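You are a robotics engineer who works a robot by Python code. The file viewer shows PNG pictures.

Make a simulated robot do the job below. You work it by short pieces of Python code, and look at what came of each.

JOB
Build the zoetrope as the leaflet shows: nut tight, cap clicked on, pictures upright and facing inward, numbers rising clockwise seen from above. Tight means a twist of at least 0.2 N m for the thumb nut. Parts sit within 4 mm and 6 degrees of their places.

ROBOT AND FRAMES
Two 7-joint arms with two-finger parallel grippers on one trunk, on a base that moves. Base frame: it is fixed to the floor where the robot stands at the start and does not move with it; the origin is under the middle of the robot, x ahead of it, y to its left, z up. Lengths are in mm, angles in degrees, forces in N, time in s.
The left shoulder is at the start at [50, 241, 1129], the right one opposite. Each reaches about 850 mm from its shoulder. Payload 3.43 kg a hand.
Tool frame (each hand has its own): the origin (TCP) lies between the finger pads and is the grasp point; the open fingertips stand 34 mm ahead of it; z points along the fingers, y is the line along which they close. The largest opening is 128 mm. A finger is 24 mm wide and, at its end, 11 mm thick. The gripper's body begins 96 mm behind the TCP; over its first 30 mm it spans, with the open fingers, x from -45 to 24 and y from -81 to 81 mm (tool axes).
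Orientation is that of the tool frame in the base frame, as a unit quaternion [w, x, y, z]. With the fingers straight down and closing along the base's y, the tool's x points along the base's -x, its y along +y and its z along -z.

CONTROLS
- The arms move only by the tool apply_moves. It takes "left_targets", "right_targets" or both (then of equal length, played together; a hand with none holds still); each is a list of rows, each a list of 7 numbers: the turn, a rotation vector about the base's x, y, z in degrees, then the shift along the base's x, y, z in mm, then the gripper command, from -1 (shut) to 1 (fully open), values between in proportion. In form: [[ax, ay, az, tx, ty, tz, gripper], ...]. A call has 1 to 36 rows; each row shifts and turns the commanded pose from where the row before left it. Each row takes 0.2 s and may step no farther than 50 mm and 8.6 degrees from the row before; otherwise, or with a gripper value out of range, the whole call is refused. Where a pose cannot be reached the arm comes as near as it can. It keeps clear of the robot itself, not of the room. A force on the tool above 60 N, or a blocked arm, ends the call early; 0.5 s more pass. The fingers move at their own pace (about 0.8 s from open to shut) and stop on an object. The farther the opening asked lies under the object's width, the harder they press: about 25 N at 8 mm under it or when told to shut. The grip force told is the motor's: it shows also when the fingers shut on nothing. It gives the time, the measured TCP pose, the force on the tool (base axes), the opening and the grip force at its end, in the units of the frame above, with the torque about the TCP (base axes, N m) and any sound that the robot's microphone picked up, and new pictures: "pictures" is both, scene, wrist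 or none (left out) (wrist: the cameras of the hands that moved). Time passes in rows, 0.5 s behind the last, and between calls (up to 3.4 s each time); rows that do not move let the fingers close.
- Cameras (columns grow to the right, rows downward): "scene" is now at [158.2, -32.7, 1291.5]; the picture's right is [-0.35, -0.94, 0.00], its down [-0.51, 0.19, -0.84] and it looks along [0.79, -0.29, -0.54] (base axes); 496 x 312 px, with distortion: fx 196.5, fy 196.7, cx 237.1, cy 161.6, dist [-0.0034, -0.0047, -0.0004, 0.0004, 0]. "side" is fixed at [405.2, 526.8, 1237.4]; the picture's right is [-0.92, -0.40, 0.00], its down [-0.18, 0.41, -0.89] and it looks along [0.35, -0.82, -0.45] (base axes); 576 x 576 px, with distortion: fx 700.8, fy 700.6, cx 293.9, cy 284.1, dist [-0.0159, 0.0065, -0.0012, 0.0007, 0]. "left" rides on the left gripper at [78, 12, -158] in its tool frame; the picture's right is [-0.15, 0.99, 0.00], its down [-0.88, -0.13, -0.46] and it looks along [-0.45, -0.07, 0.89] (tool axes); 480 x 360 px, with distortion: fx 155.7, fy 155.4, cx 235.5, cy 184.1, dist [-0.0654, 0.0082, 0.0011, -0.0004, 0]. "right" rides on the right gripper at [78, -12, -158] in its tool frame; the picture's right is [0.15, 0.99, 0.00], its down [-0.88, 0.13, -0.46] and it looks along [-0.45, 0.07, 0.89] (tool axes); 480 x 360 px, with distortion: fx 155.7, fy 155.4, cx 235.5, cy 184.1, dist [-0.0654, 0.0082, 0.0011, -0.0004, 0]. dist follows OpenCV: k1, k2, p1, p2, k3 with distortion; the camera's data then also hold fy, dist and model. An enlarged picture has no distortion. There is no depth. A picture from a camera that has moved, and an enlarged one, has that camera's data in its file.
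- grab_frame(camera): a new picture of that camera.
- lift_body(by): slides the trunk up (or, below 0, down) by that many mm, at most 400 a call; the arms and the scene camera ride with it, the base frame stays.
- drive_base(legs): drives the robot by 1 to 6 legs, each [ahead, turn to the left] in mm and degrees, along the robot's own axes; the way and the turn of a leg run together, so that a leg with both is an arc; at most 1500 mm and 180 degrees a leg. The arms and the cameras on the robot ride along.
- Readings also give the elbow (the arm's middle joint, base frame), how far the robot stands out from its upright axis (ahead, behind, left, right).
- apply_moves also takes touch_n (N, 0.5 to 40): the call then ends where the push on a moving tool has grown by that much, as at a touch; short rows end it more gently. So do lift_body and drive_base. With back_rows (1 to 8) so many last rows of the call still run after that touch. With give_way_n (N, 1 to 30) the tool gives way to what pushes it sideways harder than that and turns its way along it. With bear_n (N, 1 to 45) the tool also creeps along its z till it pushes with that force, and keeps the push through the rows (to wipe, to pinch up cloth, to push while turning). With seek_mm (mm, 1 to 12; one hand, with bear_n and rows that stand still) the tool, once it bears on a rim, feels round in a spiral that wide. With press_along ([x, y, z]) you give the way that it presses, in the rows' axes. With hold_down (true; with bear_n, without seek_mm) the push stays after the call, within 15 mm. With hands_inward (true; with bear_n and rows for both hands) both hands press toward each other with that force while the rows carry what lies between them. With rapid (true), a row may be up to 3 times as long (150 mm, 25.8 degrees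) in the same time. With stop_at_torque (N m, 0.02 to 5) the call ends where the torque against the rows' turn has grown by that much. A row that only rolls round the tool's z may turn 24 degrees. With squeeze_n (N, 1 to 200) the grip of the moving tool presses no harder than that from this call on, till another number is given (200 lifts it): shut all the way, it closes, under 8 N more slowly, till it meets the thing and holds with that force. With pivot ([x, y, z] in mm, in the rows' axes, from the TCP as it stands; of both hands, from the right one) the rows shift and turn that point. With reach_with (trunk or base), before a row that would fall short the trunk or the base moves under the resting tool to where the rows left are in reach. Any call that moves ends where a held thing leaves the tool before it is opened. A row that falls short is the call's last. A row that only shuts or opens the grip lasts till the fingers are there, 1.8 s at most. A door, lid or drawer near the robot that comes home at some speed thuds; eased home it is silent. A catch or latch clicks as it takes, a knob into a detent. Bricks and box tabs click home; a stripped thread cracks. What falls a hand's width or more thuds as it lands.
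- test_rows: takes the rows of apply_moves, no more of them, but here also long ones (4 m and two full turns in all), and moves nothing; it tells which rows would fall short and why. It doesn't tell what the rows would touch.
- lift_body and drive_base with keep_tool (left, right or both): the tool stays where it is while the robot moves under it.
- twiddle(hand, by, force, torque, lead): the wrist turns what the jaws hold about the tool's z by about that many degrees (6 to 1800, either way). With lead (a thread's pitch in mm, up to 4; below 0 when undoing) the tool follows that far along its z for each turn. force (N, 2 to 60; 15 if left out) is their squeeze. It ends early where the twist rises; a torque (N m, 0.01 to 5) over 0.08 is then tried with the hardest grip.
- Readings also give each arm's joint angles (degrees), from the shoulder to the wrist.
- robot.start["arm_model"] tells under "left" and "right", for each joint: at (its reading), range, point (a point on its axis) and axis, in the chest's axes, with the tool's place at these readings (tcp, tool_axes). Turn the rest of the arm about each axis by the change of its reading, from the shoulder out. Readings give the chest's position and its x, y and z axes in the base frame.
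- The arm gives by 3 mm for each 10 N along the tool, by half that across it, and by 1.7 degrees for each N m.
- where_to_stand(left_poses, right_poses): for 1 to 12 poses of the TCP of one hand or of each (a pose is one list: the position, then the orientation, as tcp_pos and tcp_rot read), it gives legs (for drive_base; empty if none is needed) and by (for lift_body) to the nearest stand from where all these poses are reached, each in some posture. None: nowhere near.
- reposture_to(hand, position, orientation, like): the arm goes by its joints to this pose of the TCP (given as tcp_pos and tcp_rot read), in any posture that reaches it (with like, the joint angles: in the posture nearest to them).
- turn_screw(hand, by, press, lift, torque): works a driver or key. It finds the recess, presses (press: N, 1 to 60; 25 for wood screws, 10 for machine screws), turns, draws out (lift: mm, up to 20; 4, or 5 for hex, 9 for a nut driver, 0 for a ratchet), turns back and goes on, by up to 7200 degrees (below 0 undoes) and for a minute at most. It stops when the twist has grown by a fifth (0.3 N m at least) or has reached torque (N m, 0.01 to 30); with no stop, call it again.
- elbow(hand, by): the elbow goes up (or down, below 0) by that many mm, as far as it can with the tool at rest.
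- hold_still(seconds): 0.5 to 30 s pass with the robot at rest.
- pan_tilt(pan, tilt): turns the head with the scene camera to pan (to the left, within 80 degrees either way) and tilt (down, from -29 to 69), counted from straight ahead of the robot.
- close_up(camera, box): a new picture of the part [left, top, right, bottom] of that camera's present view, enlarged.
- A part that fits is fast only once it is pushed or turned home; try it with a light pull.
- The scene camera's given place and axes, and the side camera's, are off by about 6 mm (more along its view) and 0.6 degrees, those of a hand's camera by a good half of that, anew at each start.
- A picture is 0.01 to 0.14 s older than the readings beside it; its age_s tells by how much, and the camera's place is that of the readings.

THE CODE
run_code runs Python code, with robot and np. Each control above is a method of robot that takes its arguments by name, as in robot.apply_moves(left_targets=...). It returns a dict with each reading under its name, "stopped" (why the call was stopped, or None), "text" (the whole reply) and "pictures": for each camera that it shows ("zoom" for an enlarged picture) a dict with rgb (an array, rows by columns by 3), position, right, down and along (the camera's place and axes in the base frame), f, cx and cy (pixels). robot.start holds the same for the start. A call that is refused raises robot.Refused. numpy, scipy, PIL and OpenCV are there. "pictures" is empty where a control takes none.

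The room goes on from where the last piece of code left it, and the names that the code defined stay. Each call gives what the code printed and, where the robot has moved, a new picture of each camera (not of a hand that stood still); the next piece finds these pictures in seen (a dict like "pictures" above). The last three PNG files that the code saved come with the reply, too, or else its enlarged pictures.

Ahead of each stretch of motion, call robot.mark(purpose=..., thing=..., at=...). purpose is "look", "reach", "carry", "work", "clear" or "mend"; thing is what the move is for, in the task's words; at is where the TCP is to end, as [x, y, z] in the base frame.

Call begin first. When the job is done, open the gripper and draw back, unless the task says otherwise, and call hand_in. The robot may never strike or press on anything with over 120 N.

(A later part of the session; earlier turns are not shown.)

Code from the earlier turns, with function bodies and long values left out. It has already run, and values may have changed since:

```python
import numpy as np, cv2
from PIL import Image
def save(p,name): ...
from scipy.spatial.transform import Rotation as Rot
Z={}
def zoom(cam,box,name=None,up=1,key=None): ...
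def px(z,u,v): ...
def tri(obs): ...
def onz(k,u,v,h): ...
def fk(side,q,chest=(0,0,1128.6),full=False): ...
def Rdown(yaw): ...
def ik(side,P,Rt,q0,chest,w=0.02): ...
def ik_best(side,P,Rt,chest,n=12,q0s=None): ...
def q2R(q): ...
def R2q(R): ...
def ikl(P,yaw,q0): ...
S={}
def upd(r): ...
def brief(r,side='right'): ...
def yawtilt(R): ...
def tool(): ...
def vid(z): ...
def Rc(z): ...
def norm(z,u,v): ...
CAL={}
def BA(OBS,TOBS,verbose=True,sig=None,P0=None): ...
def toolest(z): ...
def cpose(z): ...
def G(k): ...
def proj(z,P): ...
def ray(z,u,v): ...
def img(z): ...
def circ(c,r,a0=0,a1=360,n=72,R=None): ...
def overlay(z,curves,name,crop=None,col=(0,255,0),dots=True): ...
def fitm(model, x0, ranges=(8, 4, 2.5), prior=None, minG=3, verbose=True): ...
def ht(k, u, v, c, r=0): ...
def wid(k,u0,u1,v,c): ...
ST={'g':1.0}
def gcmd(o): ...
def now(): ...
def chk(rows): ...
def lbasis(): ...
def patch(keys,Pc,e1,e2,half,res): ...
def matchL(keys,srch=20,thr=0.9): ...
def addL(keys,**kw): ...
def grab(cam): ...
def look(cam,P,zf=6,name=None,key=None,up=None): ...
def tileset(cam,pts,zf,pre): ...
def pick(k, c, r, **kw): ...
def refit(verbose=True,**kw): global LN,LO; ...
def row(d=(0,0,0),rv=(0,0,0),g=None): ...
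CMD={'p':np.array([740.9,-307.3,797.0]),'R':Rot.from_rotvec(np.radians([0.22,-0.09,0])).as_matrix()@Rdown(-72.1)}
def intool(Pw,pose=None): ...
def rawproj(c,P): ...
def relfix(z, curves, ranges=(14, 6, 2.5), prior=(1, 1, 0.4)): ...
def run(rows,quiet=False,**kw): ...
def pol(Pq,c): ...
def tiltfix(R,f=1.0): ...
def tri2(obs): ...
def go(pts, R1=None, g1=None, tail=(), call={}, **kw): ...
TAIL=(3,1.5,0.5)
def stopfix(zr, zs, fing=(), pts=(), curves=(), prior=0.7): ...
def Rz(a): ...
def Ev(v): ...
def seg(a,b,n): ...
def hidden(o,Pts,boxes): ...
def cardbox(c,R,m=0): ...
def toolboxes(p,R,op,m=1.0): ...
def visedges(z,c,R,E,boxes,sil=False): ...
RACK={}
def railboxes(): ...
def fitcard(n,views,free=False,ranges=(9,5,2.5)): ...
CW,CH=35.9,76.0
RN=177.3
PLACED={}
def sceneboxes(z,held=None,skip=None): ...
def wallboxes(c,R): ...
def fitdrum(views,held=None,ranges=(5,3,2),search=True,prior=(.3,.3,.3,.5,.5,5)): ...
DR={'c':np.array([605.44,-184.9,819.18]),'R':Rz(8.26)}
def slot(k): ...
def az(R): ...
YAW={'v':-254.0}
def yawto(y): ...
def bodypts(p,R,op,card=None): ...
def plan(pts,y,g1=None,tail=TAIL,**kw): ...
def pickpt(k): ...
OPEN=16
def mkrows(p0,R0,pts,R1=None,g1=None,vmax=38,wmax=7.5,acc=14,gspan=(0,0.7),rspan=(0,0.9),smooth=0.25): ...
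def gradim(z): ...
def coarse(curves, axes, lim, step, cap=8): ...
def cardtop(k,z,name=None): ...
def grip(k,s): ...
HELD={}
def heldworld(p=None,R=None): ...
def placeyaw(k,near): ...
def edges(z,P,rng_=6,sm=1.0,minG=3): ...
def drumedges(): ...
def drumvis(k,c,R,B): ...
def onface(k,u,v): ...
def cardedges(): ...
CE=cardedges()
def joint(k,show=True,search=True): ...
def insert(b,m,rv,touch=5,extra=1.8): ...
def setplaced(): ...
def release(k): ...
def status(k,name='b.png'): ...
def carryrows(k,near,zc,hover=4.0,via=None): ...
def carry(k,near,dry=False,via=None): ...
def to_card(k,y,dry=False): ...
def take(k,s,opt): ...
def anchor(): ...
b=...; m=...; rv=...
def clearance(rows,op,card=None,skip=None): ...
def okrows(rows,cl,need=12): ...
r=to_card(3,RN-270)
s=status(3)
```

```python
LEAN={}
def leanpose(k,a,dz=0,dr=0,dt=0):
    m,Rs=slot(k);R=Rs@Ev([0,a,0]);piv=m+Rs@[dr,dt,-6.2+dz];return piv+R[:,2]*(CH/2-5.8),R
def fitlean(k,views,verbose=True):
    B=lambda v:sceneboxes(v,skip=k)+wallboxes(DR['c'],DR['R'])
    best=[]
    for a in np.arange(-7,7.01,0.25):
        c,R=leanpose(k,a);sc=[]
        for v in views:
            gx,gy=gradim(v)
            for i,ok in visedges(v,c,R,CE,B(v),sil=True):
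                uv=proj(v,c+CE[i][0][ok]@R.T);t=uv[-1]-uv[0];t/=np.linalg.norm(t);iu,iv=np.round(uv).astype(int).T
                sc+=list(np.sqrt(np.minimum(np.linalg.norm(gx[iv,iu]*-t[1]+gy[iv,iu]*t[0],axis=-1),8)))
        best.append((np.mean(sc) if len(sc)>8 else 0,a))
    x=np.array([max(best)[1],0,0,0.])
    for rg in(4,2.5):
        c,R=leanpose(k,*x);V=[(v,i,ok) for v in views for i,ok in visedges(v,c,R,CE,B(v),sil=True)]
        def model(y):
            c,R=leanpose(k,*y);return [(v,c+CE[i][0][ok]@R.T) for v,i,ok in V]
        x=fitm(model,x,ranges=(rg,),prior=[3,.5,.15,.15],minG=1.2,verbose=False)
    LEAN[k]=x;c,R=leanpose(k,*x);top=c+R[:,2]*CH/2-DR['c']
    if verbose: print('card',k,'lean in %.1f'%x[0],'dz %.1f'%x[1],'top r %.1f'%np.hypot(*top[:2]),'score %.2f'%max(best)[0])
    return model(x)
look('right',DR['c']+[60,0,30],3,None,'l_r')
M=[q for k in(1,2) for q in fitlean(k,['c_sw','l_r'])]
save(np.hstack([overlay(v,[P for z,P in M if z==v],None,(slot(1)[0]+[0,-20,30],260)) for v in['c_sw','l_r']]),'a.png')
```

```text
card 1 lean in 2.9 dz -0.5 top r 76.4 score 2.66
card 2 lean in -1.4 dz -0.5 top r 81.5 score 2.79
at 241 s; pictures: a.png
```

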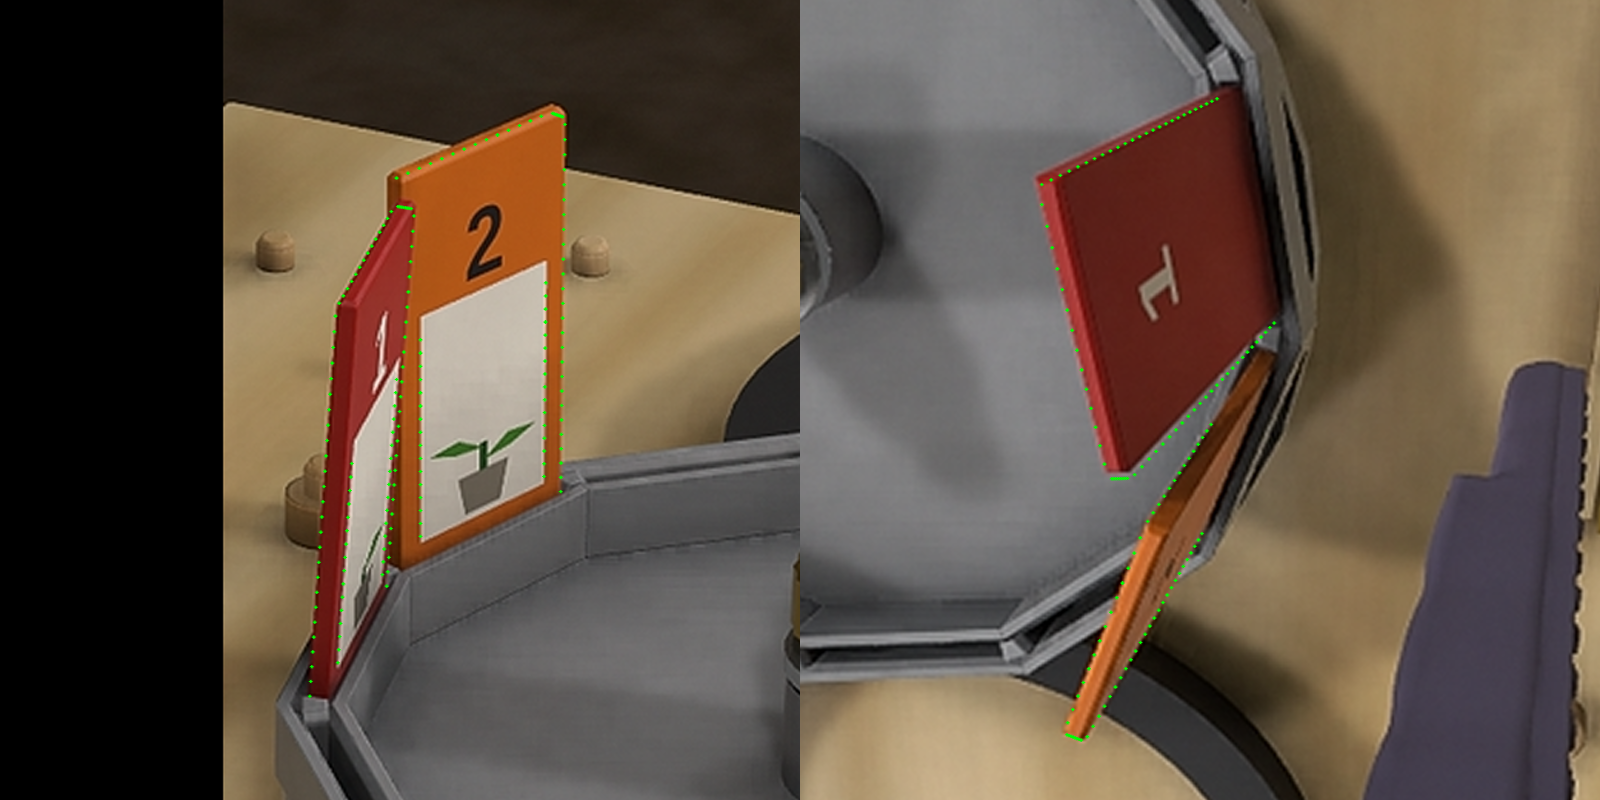

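```python
_save0=save
def save(p,name):
    im=p['rgb'] if isinstance(p,dict) else p
    if im.shape[1]>1200: im=cv2.resize(im,(1200,im.shape[0]*1200//im.shape[1]),interpolation=cv2.INTER_AREA)
    Image.fromarray(im).save(name)
r=take(3,s,'A');r=carry(3,-140)
if r: b,m,rv=joint(3)
```

```text
pick shift [  0.67  -1.01 -37.52]
t 243.3 stop None pos [749.3, -198.3, 836.9] yaw/tilt (-92.92, [0.16, -0.17]) F [-0.8, 0.1, -0.5] T [0.0, -0.01, 0.04] open 2.1 grip 25.4 q [81.8, 40.1, -88.7, 93.6, -96.5, 86.5, -33.7]
   > right joints allow a turn about the tool's z of: [200.0, -130.0]
   est [ 749.44 -199.14  837.35] (-92.97, [0.1, -0.12]) minus cmd [-0.13  0.95 -0.13] [-0.12 -0.1  -0.34]
yaw -141.4 zc 990 clear [15, 15, 15, 15, 16, 36, 53, 41, 31, 26, 26, 17, 6, 6, 6, 6, 6, 5, 4]
test 19 every row is in reach
t 247.6 stop None pos [655.1, -248.2, 901.3] yaw/tilt (-141.72, [-0.18, 0.18]) F [-0.5, 0.6, -0.3] T [-0.01, 0.05, -0.03] open 1.7 grip 24.5 q [89.0, 58.6, -87.0, 118.3, -89.3, 92.0, 21.2]
   > right joints allow a turn about the tool's z of: [150.0, -190.0]
   est [ 653.71 -248.37  901.49] (-141.71, [-0.11, 0.11]) minus cmd [-1.28 -0.63  0.83] [ 0.11  0.11 -0.27]
drum [ 605.11 -185.07  818.8 ] az 8.58 tilt [-0.05  0.06] n 35
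drum [ 605.08 -184.94  818.89] az 8.55 tilt [-0.07  0.04] | tool d [ 1.41 -0.04 -1.56] | held [-0.16 -0.03 38.36] [-0.    0.05  0.  ] | med 0.23
card foot in slot frame (inward, along, up) [-0.58  0.56  4.57] turn needed [-0.19 -0.14  0.26]
at 248 s; pictures: scene, right, side, a.png
```

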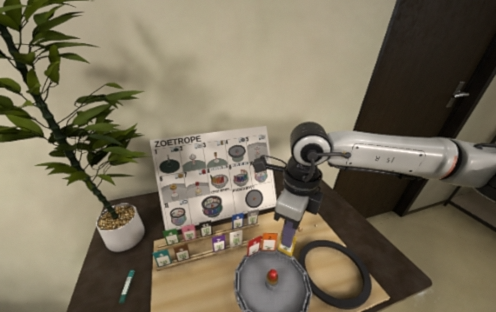

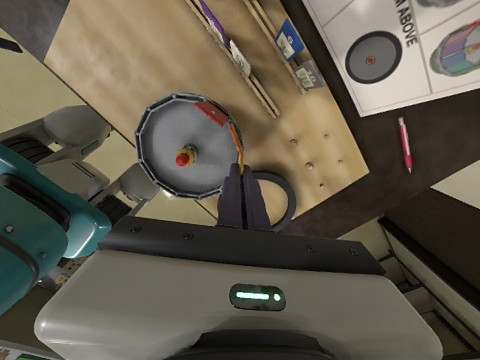

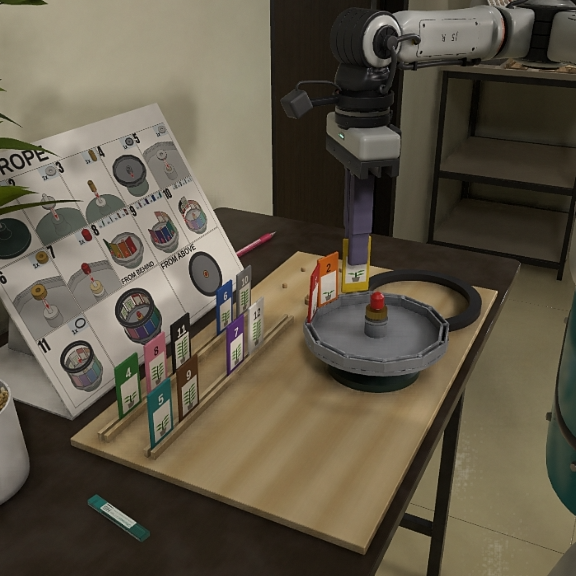

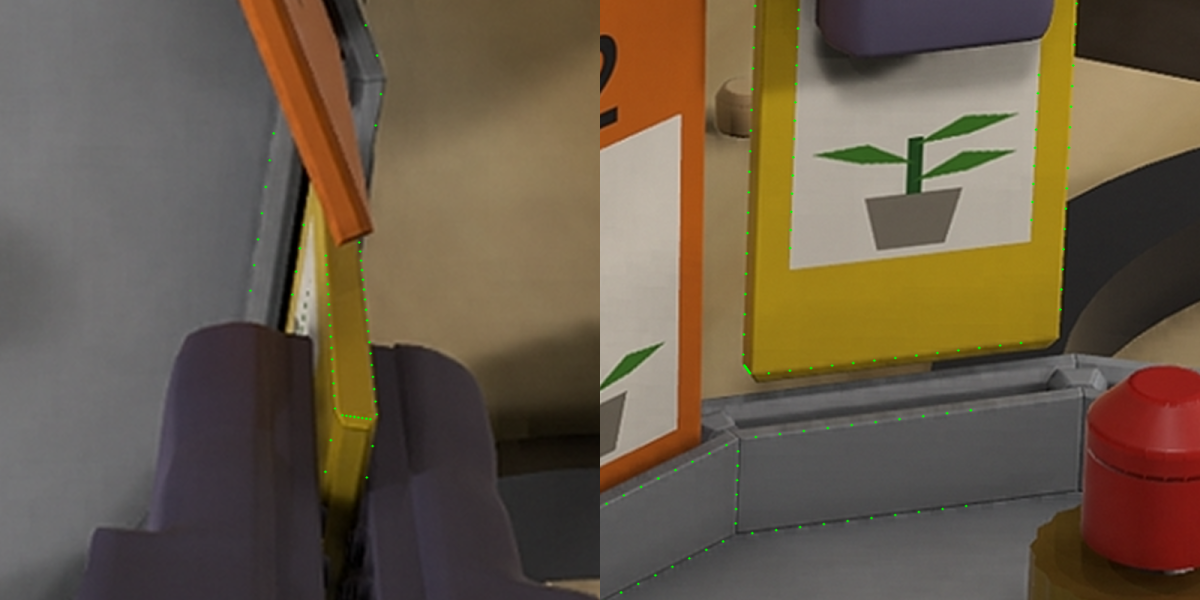

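```python
r=insert(b,m,rv)
look('side',m+[0,0,25],6,'c.png',up=1)
zoom('scene',[60,60,190,142],'a.png',2,'sc_pl');Z['sc_pl'].update(t=S['time'])
zoom('side',[0,60,160,220],'b.png',1,'sd_pl');Z['sd_pl'].update(t=S['time'])
```

```text
t 249.9 stop None pos [655.7, -246.3, 881.9] yaw/tilt (-141.72, [-0.15, 0.07]) F [-0.3, -0.3, 2.5] T [-0.1, 0.01, 0.05] open 1.7 grip 24.3 q [86.9, 58.4, -88.1, 118.2, -91.7, 90.0, 21.4]
   > right joints allow a turn about the tool's z of: [150.0, -190.0]
   est [ 655.09 -246.34  881.61] (-141.75, [-0.03, 0.06]) minus cmd [ 0.14  0.45 -0.69] [ 0.17  0.11 -0.53]
went down 18.3 of 16.6
at 250 s; pictures: scene, right, side, c.png, a.png, b.png
```

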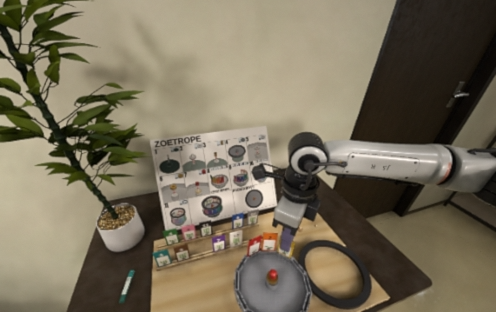

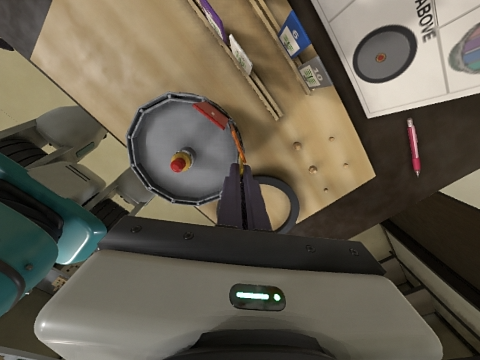

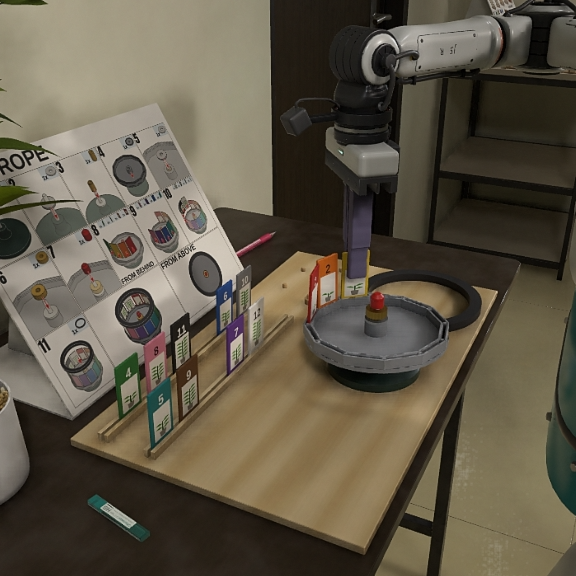

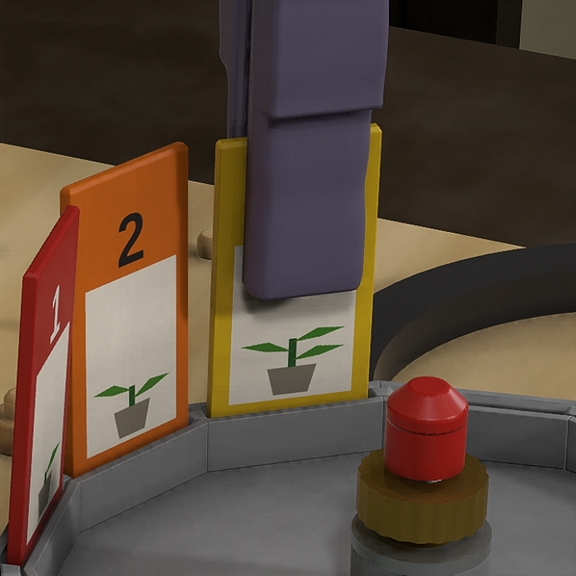

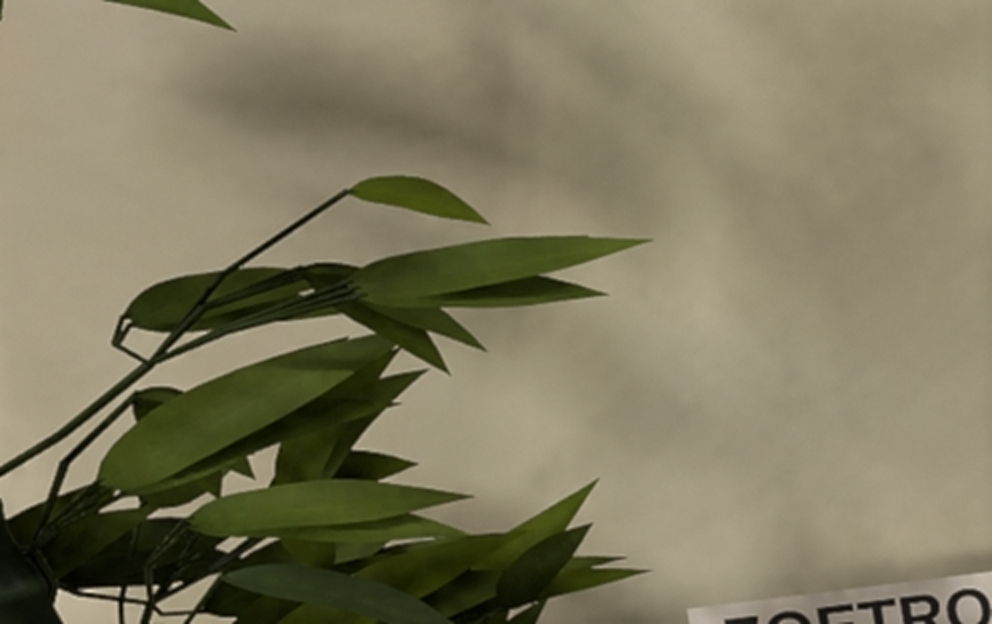

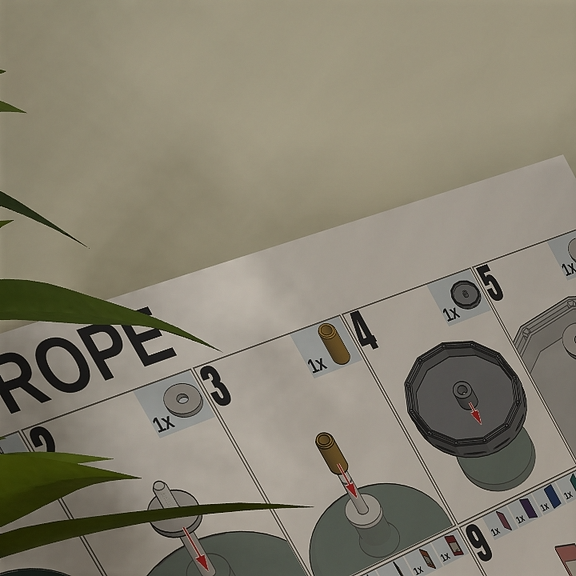

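```python
zoom('scene',[70,110,170,173],'a.png',1.5,'sc_pl2');Z['sc_pl2'].update(t=S['time'])
for a in[(314,507),(218,350),(140,478),(112,459),(89,247)]:
    o,d=ray('sd_pl',*a);print(a,[(o+d*(y-o[1])/d[1]).round(0).tolist() for y in(200,150,100,50)],proj('sc_pl2',[o+d*(y-o[1])/d[1] for y in(200,150,100,50)]).round(0).tolist())
    for b_ in[(652,240),(607,294),(488,224),(471,497),(427,371),(650,571),(598,480),(487,351),(450,374),(466,533),(417,464)]:
        t=tri([('sd_pl',*a),('sc_pl',*b_)])
        if t[1][0]<4: print('   ',b_,t)
```

```text
(314, 507) [[687.0, 200.0, 1089.0], [730.0, 150.0, 1066.0], [773.0, 100.0, 1044.0], [817.0, 50.0, 1021.0]] [[-536.0, 793.0], [-42.0, 658.0], [291.0, 568.0], [531.0, 503.0]]
(218, 350) [[703.0, 200.0, 1115.0], [749.0, 150.0, 1096.0], [794.0, 100.0, 1078.0], [840.0, 50.0, 1059.0]] [[-576.0, 620.0], [-76.0, 497.0], [260.0, 415.0], [502.0, 356.0]]
(140, 478) [[725.0, 200.0, 1089.0], [774.0, 150.0, 1066.0], [824.0, 100.0, 1044.0], [873.0, 50.0, 1021.0]] [[-411.0, 648.0], [25.0, 537.0], [323.0, 461.0], [539.0, 406.0]]
(112, 459) [[731.0, 200.0, 1091.0], [781.0, 150.0, 1069.0], [831.0, 100.0, 1047.0], [881.0, 50.0, 1025.0]] [[-403.0, 619.0], [28.0, 510.0], [323.0, 436.0], [537.0, 382.0]]
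(89, 247) [[728.0, 200.0, 1130.0], [778.0, 150.0, 1114.0], [827.0, 100.0, 1098.0], [877.0, 50.0, 1082.0]] [[-541.0, 468.0], [-65.0, 361.0], [257.0, 289.0], [490.0, 236.0]]
at 250 s; pictures: a.png
```

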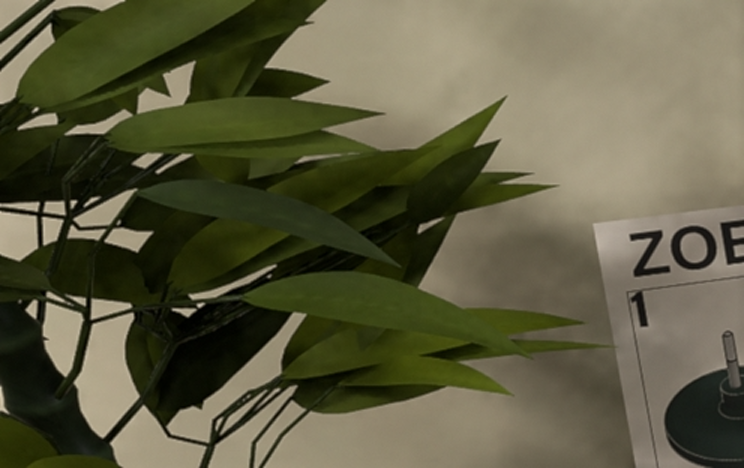

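```python
zoom('scene',[85,135,168,187],'a.png',2,'sc_pl3');Z['sc_pl3'].update(t=S['time'])
zoom('side',[0,130,130,260],'b.png',1.5,'sd_pl3');Z['sd_pl3'].update(t=S['time'])
# check of the scene camera's pose on known things
z=look('scene',CAL['P']['lfdot'],6,None,'sc_chk');im=overlay('sc_chk',[CAL['P']['lfdot'],CAL['P']['lfc']],None);save(cv2.resize(im,None,fx=0.6,fy=0.6),'c.png')
```

```text
at 250 s; pictures: a.png, b.png, c.png
```

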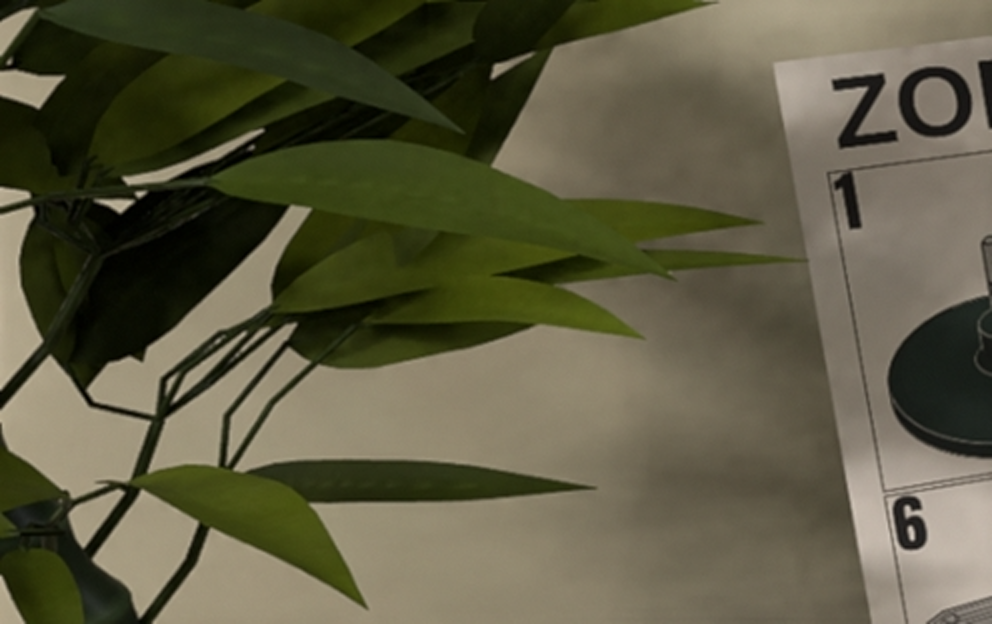

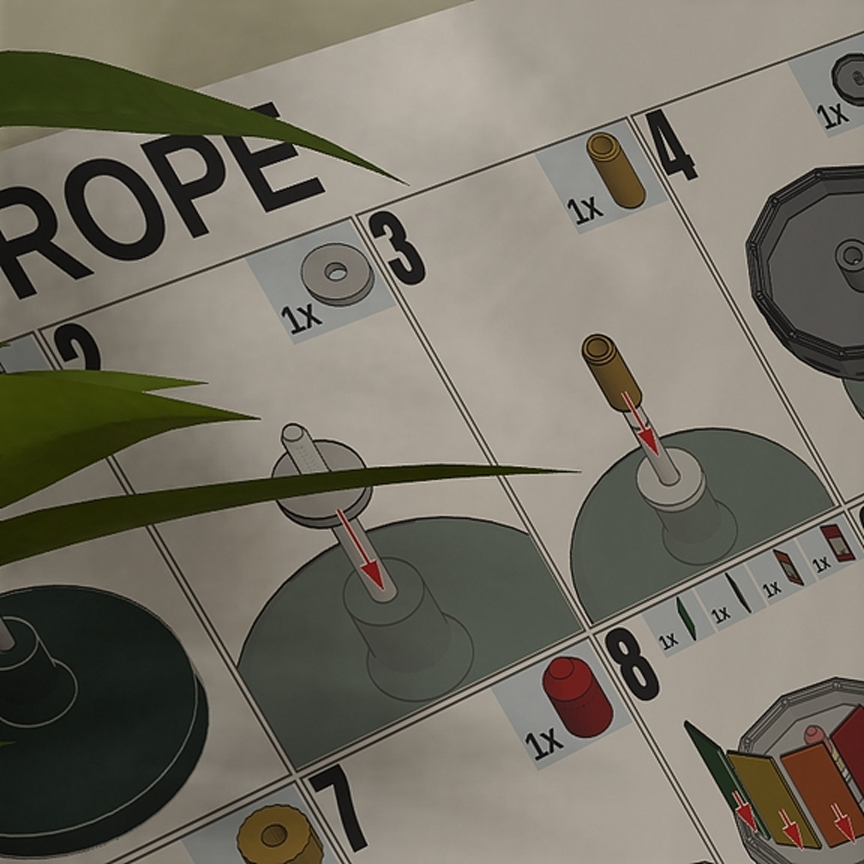

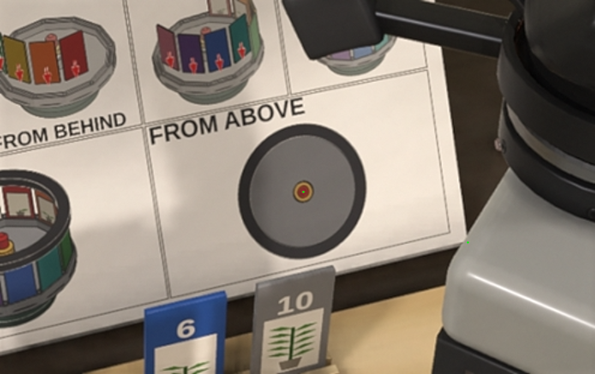

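```python
for a in[(581,472),(409,185),(260,418),(208,383)]:
    for b_ in[(597,488),(677,280),(645,339),(764,223),(807,260),(465,134),(368,609)]:
        t=tri([('sd_pl3',*a),('sc_pl3',*b_)])
        if t[1][0]<7: print(a,b_,t)
for b_ in[(465,134),(677,280)]: print(tri([('sd_pl',89,247),('sc_pl3',*b_)]))
print('leaf bases',tri([('sd_pl3',0,540),('sc_pl3',340,482)]),tri([('sd_pl3',0,88),('sc_pl3',370,175)]))
print(robot.start['pictures']['scene']['position'])
```

```text
(581, 472) (597, 488) (array([ 810.3,   59.6, 1028.9]), [4.0, 4.0])
(581, 472) (368, 609) (array([ 780.1,   91. , 1038.9]), [1.0, 1.0])
(409, 185) (677, 280) (array([ 845. ,   42.7, 1055.5]), [1.1, 1.1])
(409, 185) (645, 339) (array([ 836.1,   49.5, 1054.2]), [5.7, 5.7])
(409, 185) (764, 223) (array([ 860.9,   27.3, 1052.6]), [2.2, 2.2])
(409, 185) (807, 260) (array([ 863.4,   21.8, 1046.7]), [2.4, 2.4])
(260, 418) (645, 339) (array([ 868.5,   55.6, 1026.2]), [2.7, 2.7])
(260, 418) (807, 260) (array([ 899.9,   25.9, 1016.4]), [6.9, 6.9])
(208, 383) (677, 280) (array([ 883.9,   49.4, 1028.5]), [4.0, 4.0])
(208, 383) (645, 339) (array([ 873.9,   56.6, 1027.4]), [1.0, 1.0])
(208, 383) (807, 260) (array([ 906.1,   26.6, 1017.6]), [2.9, 2.9])
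(array([ 854.8,   71.5, 1087.3]), [1.6, 1.6])
(array([ 866.7,   48.1, 1064.7]), [19.8, 19.8])
leaf bases (array([ 855.9,  112.2, 1022.1]), [5.0, 5.0]) (array([ 865.2,   91.3, 1077.7]), [2.2, 2.2])
[ 158.2  -32.7 1291.5]
at 250 s; pictures: none, as the robot has not moved
```

```python
release(3)
p=CMD['p'];robot.mark(purpose='clear',thing='card 3',at=[float(p[0]),float(p[1]),940.0])
r=run(mkrows(p,CMD['R'],[[p[0],p[1],940]],acc=14),quiet=True);p0=ST['p'].copy()
robot.mark(purpose='reach',thing='card 4: stand 45 mm back, to reach the near slots',at=[float(p[0]-45),float(p[1]),940.0])
r=upd(robot.drive_base(legs=[[-45,0]]));brief(r);print(r['robot x, y, heading'],r['chest position'])
ST['p'],ST['R']=now();CMD['p'],CMD['R']=ST['p'].copy(),ST['R'];print(ST['p']-p0)
LEAF=np.vstack([seg(a,b,12) for a,b in[((812,57,1025),(860,115,1028)),((845,43,1056),(868,100,1080)),((869,55,1026),(890,115,1035)),((900,25,1016),(905,100,1030)),((855,71,1087),(870,120,1110))]])
HB=[([-2,0,-118],[27,82,23]),([-30,0,-125],[17,25,30]),([0,0,-170],[36,36,32]),([0,0,-236],[50,50,48]),([81,-13,-156],[18,18,18]),([60,-8,-178],[32,10,10])]
def leafclear(rows):
    p=CMD['p'].copy();R=CMD['R'].copy();m=1e9
    for w in rows:
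        for t in range(3):
            p=p+np.array(w[3:6])/3;R=Ev(np.array(w[:3])/3)@R;Q=(LEAF-p)@R
            m=min(m,min(np.linalg.norm(np.maximum(np.abs(Q-c)-hs,0),axis=1).min() for c,hs in HB))
    return round(m)
def plan(pts,y,g1=None,tail=TAIL,Rt=None,tdir=(0,0,-1),**kw):
    tdir=np.array(tdir,float);pts=[np.array(q,float) for q in pts];pts[-1]=pts[-1]-tdir*sum(tail)
    kw={**dict(acc=10,vmax=40,wmax=8.2,smooth=0.2),**kw};R1,dy=yawto(y)
    rows=mkrows(CMD['p'],CMD['R'],pts,(R1 if Rt is None else Rt,dy),g1,**kw)
    return rows+[[0.,0.,0.]+list(map(float,tdir*t))+[rows[-1][6]] for t in tail]
def grippose(k,y,lam):
    R=Rdown(y)@Ev([0,lam,0]);P=pickpt(k)
    if lam==0: return P+[0,0,2.2],R,37.5
    dep=32-abs(lam)/6;T=P+Rdown(y)[:,0]*lam*0.2-[0,0,dep]
    return T-34*R[:,2],R,(dep+12*np.sin(np.radians(abs(lam)))+5.5)/np.cos(np.radians(lam))
def to_card(k,y,lam=0,dry=False):
    Pg,Rg,back=grippose(k,y,lam);p=CMD['p'];H=Pg-Rg[:,2]*back;HELD.update(y=y,lam=lam)
    for zc in range(935,1000,5):
        pts=[[p[0],p[1],max(zc,p[2])],H-Rg[:,2]*max(zc-25-H[2],28),H]
        L=[np.linalg.norm(np.subtract(a,b)) for a,b in zip([p]+pts[:-1],pts)];f0=max(L[0]-5,0)/sum(L)
        rows=plan(pts,y,gcmd(OPEN),Rt=Rg,tdir=Rg[:,2],rspan=(f0,0.95 if k not in(4,5,8,9) else 0.85),gspan=(f0,min(1,f0+0.3)),tail=(2,0.6));cl=clearance(rows[:-4],OPEN)
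        if okrows(rows,cl,9): break
    lc=leafclear(rows);print('zc',zc,'clear',cl,'leaves',lc)
    if not chk(rows) or dry or lc<10: print('NOT RUN');return None
    robot.mark(purpose='reach',thing='card %d'%k,at=list(map(float,Pg)))
    r=run(rows);YAW['v']=y;return r
to_card(4,RN-270,30,dry=True)
```

```text
t 252.8 stop None pos [612.0, -245.2, 939.5] yaw/tilt (-141.72, [-0.15, 0.07]) F [-1.0, -0.6, -0.2] T [-0.02, 0.0, 0.0] open 15.7 grip 0.1 q [93.1, 57.9, -84.7, 117.5, -84.7, 96.2, 21.5]
[215.7, 0.2, -0.1] [214.4, 0.3, 1129.5]
[-44.9277342    0.89756812  -0.72291295]
zc 940 clear [24, 24, 22, 17, 12, 9, 13, 36, 48, 46, 43, 39, 25] leaves 43
test 17 every row is in reach
NOT RUN
at 253 s; pictures: scene, right, left, side, 548_zoom.png, 551_zoom.png, 554_zoom.png
```

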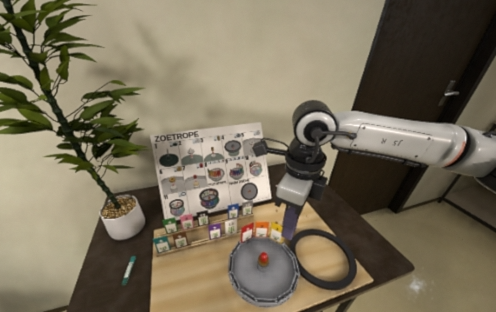

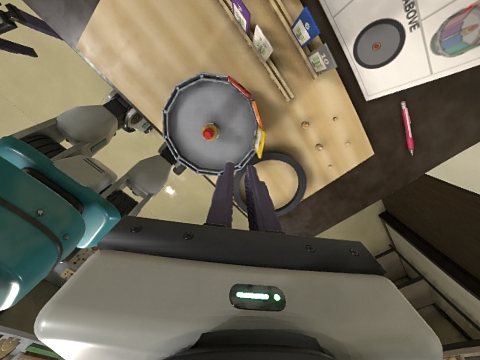

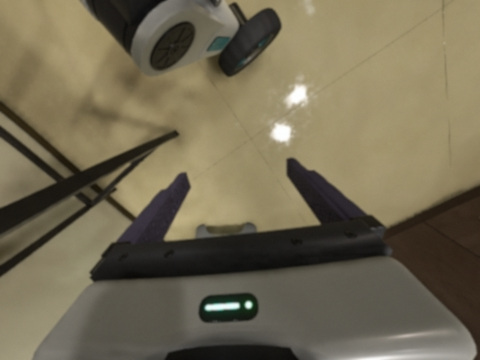

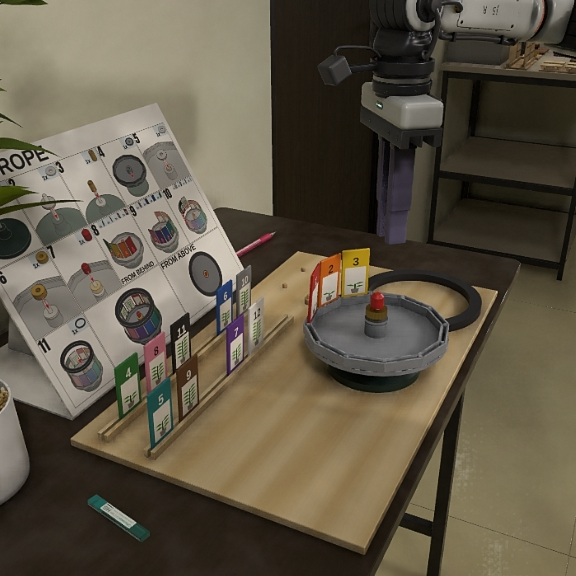

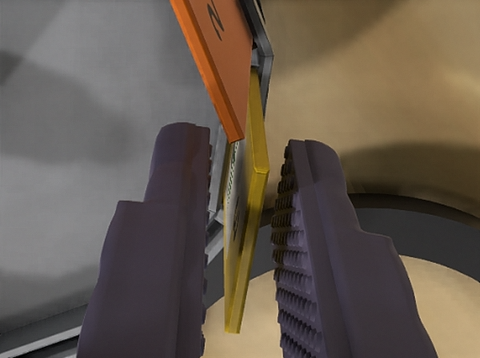

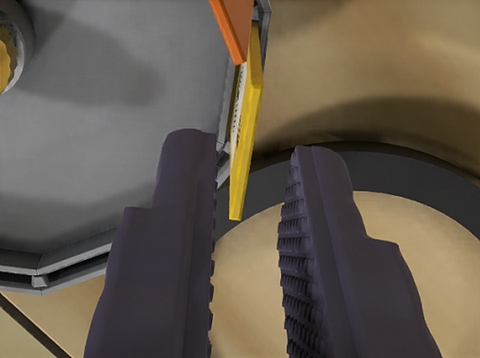

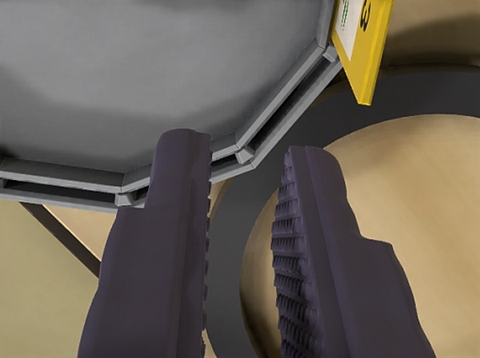

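```python
import inspect
print(TAIL,HB,HELD,YAW,CMD,ST)
for k in RACK: print(k,RACK[k][0].round(1),round(az(RACK[k][1]),1),np.degrees(RACK[k][1][:2,2]).round(1))
```

```text
(3, 1.5, 0.5) [([-2, 0, -118], [27, 82, 23]), ([-30, 0, -125], [17, 25, 30]), ([0, 0, -170], [36, 36, 32]), ([0, 0, -236], [50, 50, 48]), ([81, -13, -156], [18, 18, 18]), ([60, -8, -178], [32, 10, 10])] {'k': 3, 'c': array([-0.1593076 , -0.0345742 , 38.35707645]), 'R': array([[ 0.00000005, -0.99999958, -0.00091791],
       [-1.        , -0.00000001, -0.00003927],
       [ 0.00003927,  0.00091791, -0.99999958]]), 'opt': 'A', 'src': (array([ 747.95094277, -199.03362876,  797.31481563]), array([[-0.99850042, -0.04710645, -0.02789064],
       [ 0.04708808, -0.99888987,  0.00131529],
       [-0.02792164,  0.        ,  0.99961012]])), 'y': -92.69999999999999, 'lam': 30} {'v': -141.437644827309} {'p': array([ 610.51949199, -245.93950554,  939.70965568]), 'R': array([[ 0.78532427,  0.61908195, -0.00182255],
       [ 0.61908434, -0.78532337,  0.00133496],
       [-0.00060484, -0.00217669, -0.99999745]])} {'g': -0.75, 'p': array([ 610.51949199, -245.93950554,  939.70965568]), 'R': array([[ 0.78532427,  0.61908195, -0.00182255],
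       [ 0.61908434, -0.78532337,  0.00133496],
       [-0.00060484, -0.00217669, -0.99999745]]), 'lat': np.float64(3.4181493378453425)}
5 [759.7  50.4 797.3] 177.3 [-1.6  0.1]
9 [757.4   0.5 797.3] 177.3 [-1.6  0.1]
7 [752.7 -99.2 797.3] 177.3 [-1.6  0.1]
12 [ 750.3 -149.1  797.3] 177.3 [-1.6  0.1]
4 [818.3  23.7 797.3] 177.3 [-1.6  0.1]
8 [816.  -26.2 797.3] 177.3 [-1.6  0.1]
11 [813.6 -76.  797.3] 177.3 [-1.6  0.1]
6 [ 808.9 -175.8  797.3] 177.3 [-1.6  0.1]
10 [ 806.6 -225.7  797.3] 177.3 [-1.6  0.1]
at 253 s; pictures: none, as the robot has not moved
```

```python
r=to_card(4,RN-270,30)
anchor();s=status(4)
```

```text
zc 940 clear [24, 24, 22, 17, 12, 9, 13, 36, 48, 46, 43, 39, 25] leaves 43
test 17 every row is in reach
t 256.5 stop None pos [818.5, -8.2, 876.2] yaw/tilt (-92.68, [1.29, 28.48]) F [0.5, 0.6, 0.4] T [0.01, 0.0, -0.01] open 15.7 grip 0.1 q [79.1, 13.4, -76.8, 53.1, -81.6, 72.9, -52.5]
   > right joints allow a turn about the tool's z of: [230.0, -120.0]
   est [818.12  -9.37 875.13] (-92.73, [1.33, 28.47]) minus cmd [ 0.42  0.13 -1.11] [-0.17  0.03 -0.02]
card 4 offset [-1.07 -0.4  -0.03]
drum [ 605.22 -184.78  819.01] az 8.31 tilt [-0.24  0.13] n 35
at 257 s; pictures: scene, right, side, b.png
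```

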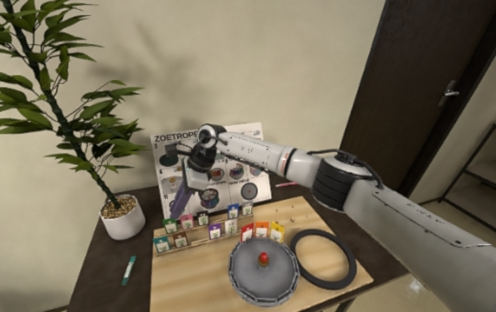

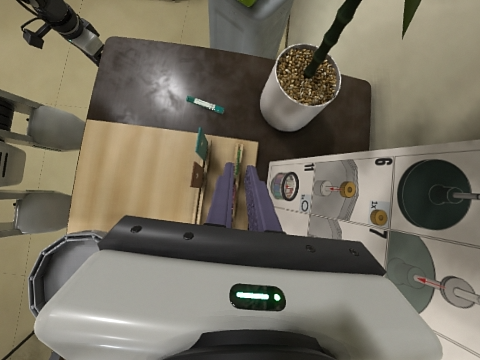

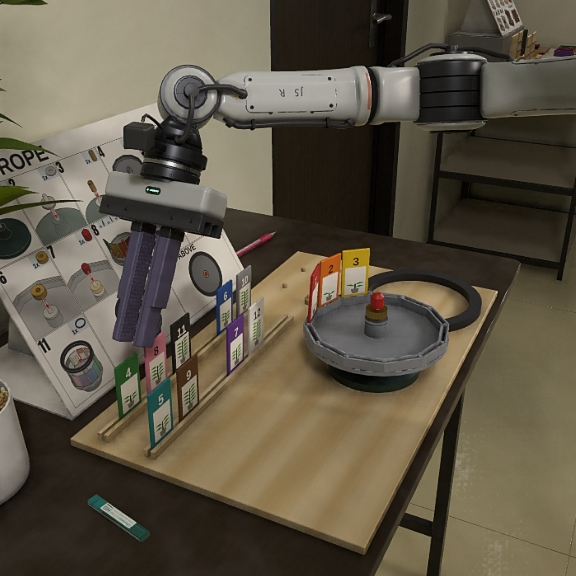

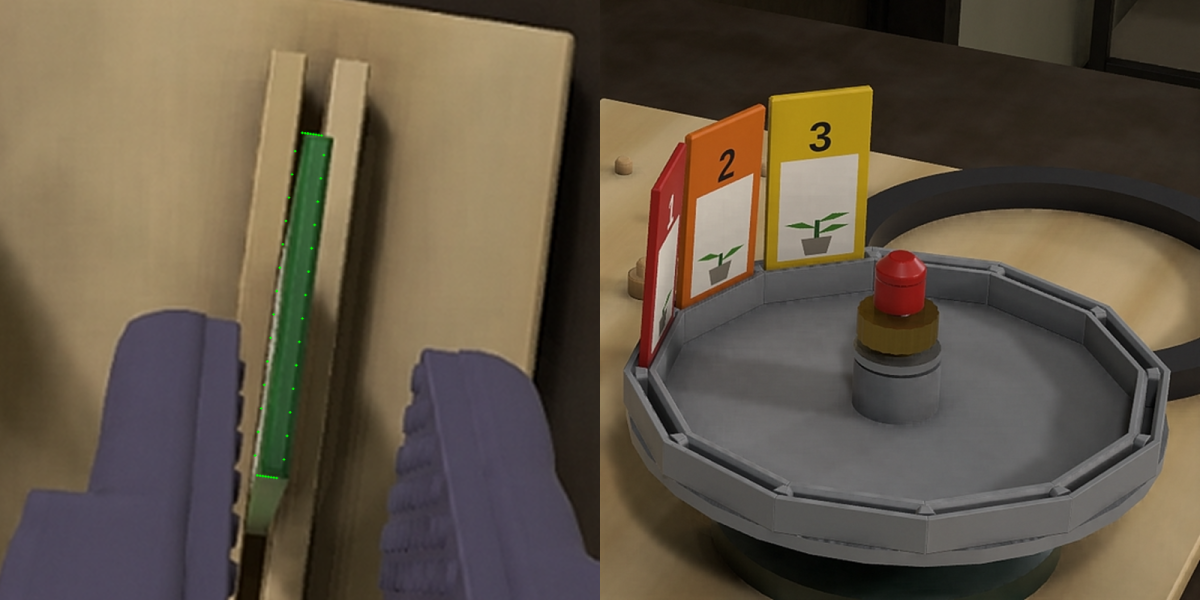

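```python
def take2(k,s,opt):
    y,lam=HELD['y'],HELD['lam'];Pg,Rg,back=grippose(k,y,lam);Pg=Pg+s*[1,1,0];z=Rg[:,2]
    d=Pg-ST['p'];al=d@z;lat=d-al*z;rv=np.degrees(Rot.from_matrix(Rg@ST['R'].T).as_rotvec())*0.6
    print('pick shift',lat.round(2),round(al,1),rv.round(2))
    rows=[row(lat*0.6+5*z,rv),row(lat*0.4+13*z),row((al-25.5)*z),row(6*z),row(1.5*z),row(g=-1)]
    r=run(rows);assert 1<r['right_opening']<4,'no card'
    p=CMD['p']+0.7*(ST['p']-CMD['p']);cc=pickpt(k)+s*[1,1,0]-[0,0,CH/2]
    c=Rg.T@(cc-p);c[1]=0
    HELD.update(k=k,c=c,R=Rg.T@Rz(RN),opt=opt);HELD['src']=RACK.pop(k);print('held',c.round(2))
    CMD['p']=CMD['p']+0.5*(ST['p']-CMD['p']);return r
def carryrows2(k,near,zc,hover=4.0,via=None,up=(0,0),ftop=None):
    y=placeyaw(k,near);m,Rs=slot(k);Rt=Rs@HELD['R'].T;tgt=m+[0,0,hover+CH/2]-Rt@HELD['c'];p=CMD['p']
    dz=(Rt@HELD['c'])[2]+39.8   # TCP stands this much lower than with an upright hand
    zc=zc-dz
    pts=([[p[0],p[1],p[2]+22]] if any(up) else [])+[[p[0]+up[0],p[1]+up[1],max(zc-15,940-dz)]];n0=len(pts)
    pts+=[[v[0],v[1],zc] for v in(via or [])]+[[tgt[0],tgt[1],zc],tgt]
    L=[np.linalg.norm(np.subtract(a,b)) for a,b in zip([p]+pts[:-1],pts)]
    return plan(pts,y,Rt=Rt,rspan=((sum(L[:n0])-22)/sum(L),(sum(L[:-1])-2)/sum(L)),tail=(2.5,1.2,0.4)),y,tgt
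def carry2(k,near,dry=False,**kw):
    for zc in range(935,1000,5):
        rows,y,tgt=carryrows2(k,near,zc,**kw);cl=clearance(rows,3,(HELD['c'],HELD['R']))
        if okrows(rows,cl): break
    lc=leafclear(rows);print('yaw',round(y,1),'zc',zc,'clear',cl,'leaves',lc)
    if not chk(rows) or dry or lc<10: print('NOT RUN');return rows
    robot.mark(purpose='carry',thing='card %d, into its slot in the drum'%k,at=[float(tgt[0]),float(tgt[1]),float(tgt[2]-16)])
    r=run(rows);YAW['v']=y;return r
r=take2(4,s,'A')
rows=carry2(4,-171.5,dry=True)
rows=carry2(4,-171.5,dry=True,up=(0,-8))
look('side',HELD['src'][0]+[0,0,20],5,'a.png','t_s')
```

```text
pick shift [-1.46  0.1   0.02] 43.2 [ 0.1  -0.02  0.01]
t 258.5 stop None pos [818.7, 11.5, 838.6] yaw/tilt (-92.6, [1.67, 28.83]) F [1.8, 1.2, -0.2] T [-0.03, -0.2, -0.01] open 2.0 grip 25.0 q [75.9, 9.9, -77.8, 49.5, -83.0, 68.8, -54.0]
   > right joints allow a turn about the tool's z of: [230.0, -110.0]
   est [818.82  10.84 838.39] (-92.7, [1.78, 28.82]) minus cmd [ 1.57 -1.34 -0.47] [ 0.14 -0.41 -0.12]
held [-10.19   0.    41.72]
yaw -171.7 zc 995 clear [9, 12, 14, 14, 21, 51, 70, 72, 71, 49, 28, 28, 30, 32, 26, 6, 6, 6, 6, 6, 5, 4] leaves 26
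test 22 every row is in reach
NOT RUN
yaw -171.7 zc 995 clear [9, 12, 12, 11, 18, 50, 69, 71, 71, 47, 28, 28, 30, 32, 26, 6, 6, 6, 6, 6, 5, 4] leaves 27
test 22 every row is in reach
NOT RUN
at 259 s; pictures: scene, right, side, a.png
```

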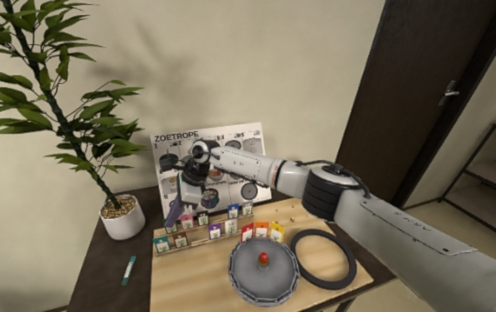

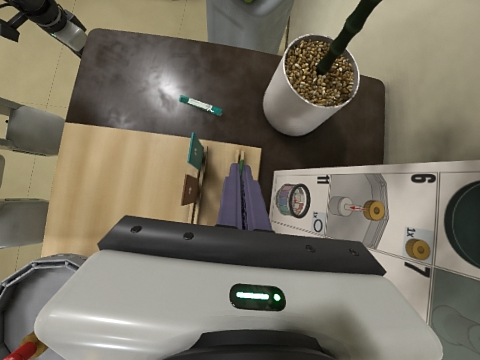

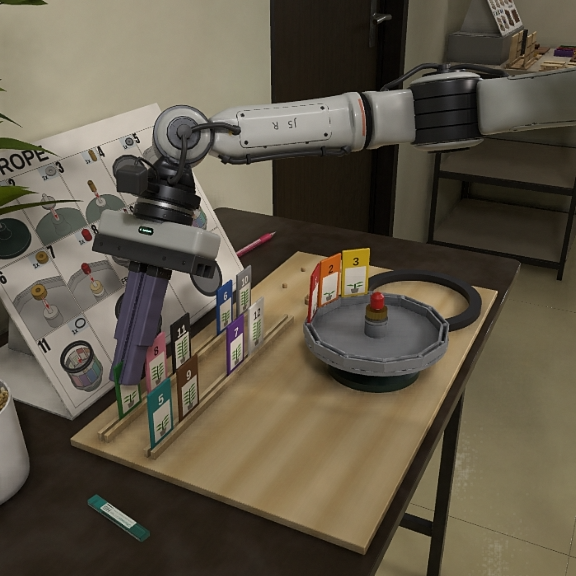

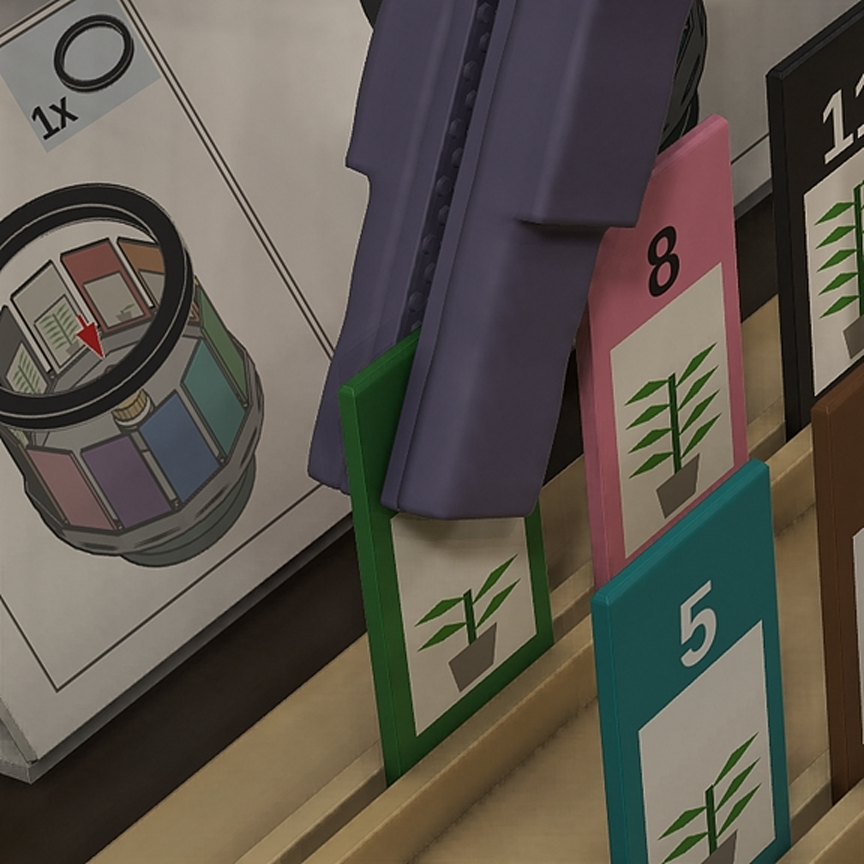

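```python
for zc in (950,960,970):
    rows,y,tgt=carryrows2(4,-171.5,zc,up=(0,0));cl=clearance(rows,3,(HELD['c'],HELD['R']));print(zc,ST['lat'],leafclear(rows))
    p=CMD['p'].copy()
    if zc==960:
        for w,c in zip(rows,cl):
            p=p+w[3:6];print(p.round(1),np.round(w[:3],1),c)
print(tgt)
```

```text
950 -6.0 26
960 -6.0 26
[818.   11.5 844.8] [0. 0. 0.] 9
[818.   11.5 860.8] [0. 0. 0.] 12
[818.   11.5 886.6] [0. 0. 0.] 14
[818.   11.5 922.3] [ 0.  -0.  -0.8] 14
[805.5  -4.8 947.3] [ 0.  -0.  -7.8] 17
[783.1 -33.8 948.8] [ 0.  -0.  -8.1] 36
[760.8 -62.9 950.4] [ 0.  -0.  -8.1] 38
[738.4 -91.9 952. ] [ 0.  -0.  -8.1] 37
[ 716.1 -120.9  953.5] [-0.  -0.  -8.1] 38
[ 693.8 -149.9  955.1] [-0.  -0.  -8.1] 6
[ 671.4 -178.9  956.7] [-0.  -0.  -8.1] 0
[ 649.1 -208.   958.3] [-0.  -0.  -8.1] 1
[ 626.7 -237.   959.8] [-0.  -0.  -8.1] 9
[ 606.6 -263.1  953.9] [-0.  -0.  -5.3] 3
[ 604.7 -265.6  928.7] [-0. -0. -0.] 4
[ 604.7 -265.6  912.7] [0. 0. 0.] 6
[ 604.7 -265.6  906.5] [0. 0. 0.] 6
[ 604.7 -265.6  904. ] [0. 0. 0.] 6
[ 604.7 -265.6  902.8] [0. 0. 0.] 5
[ 604.7 -265.6  902.4] [0. 0. 0.] 4
970 -3.977194904854258 26
[ 604.70161092 -265.59242842  902.40933518]
at 259 s; pictures: none, as the robot has not moved
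```

```python
def okrows(rows,cl,need=12): return ST['lat']>=min(need-6,4)
r=carry2(4,-171.5)
b,m,rv=joint(4)
```

```text
yaw -171.7 zc 990 clear [9, 12, 14, 14, 19, 48, 65, 67, 67, 47, 24, 23, 25, 27, 23, 5, 6, 6, 6, 6, 5, 4] leaves 26
test 22 every row is in reach
t 263.2 stop None pos [603.8, -264.8, 902.7] yaw/tilt (-171.81, [28.25, 3.8]) F [-1.2, 0.2, 0.6] T [-0.03, -0.02, 0.01] open 1.8 grip 25.3 q [79.9, 79.1, -85.8, 143.6, -121.6, 72.4, 60.6]
   > right joints allow a turn about the tool's z of: [110.0, -230.0]
   est [ 603.55 -264.04  901.95] (-171.81, [28.33, 3.8]) minus cmd [-1.15  1.55 -0.46] [-0.16  0.27 -0.19]
drum [ 605.1  -184.49  819.19] az 8.48 tilt [-0.23  0.1 ] n 34
drum [ 604.96 -184.39  819.18] az 8.49 tilt [-0.16  0.01] | tool d [-0.18  0.44 -2.82] | held [-11.32  -0.06  41.56] [-0.   -0.14 -0.  ] | med 0.23
card foot in slot frame (inward, along, up) [1.5  2.49 0.25] turn needed [ 0.29 -0.33  0.38]
at 263 s; pictures: scene, right, side, a.png
```

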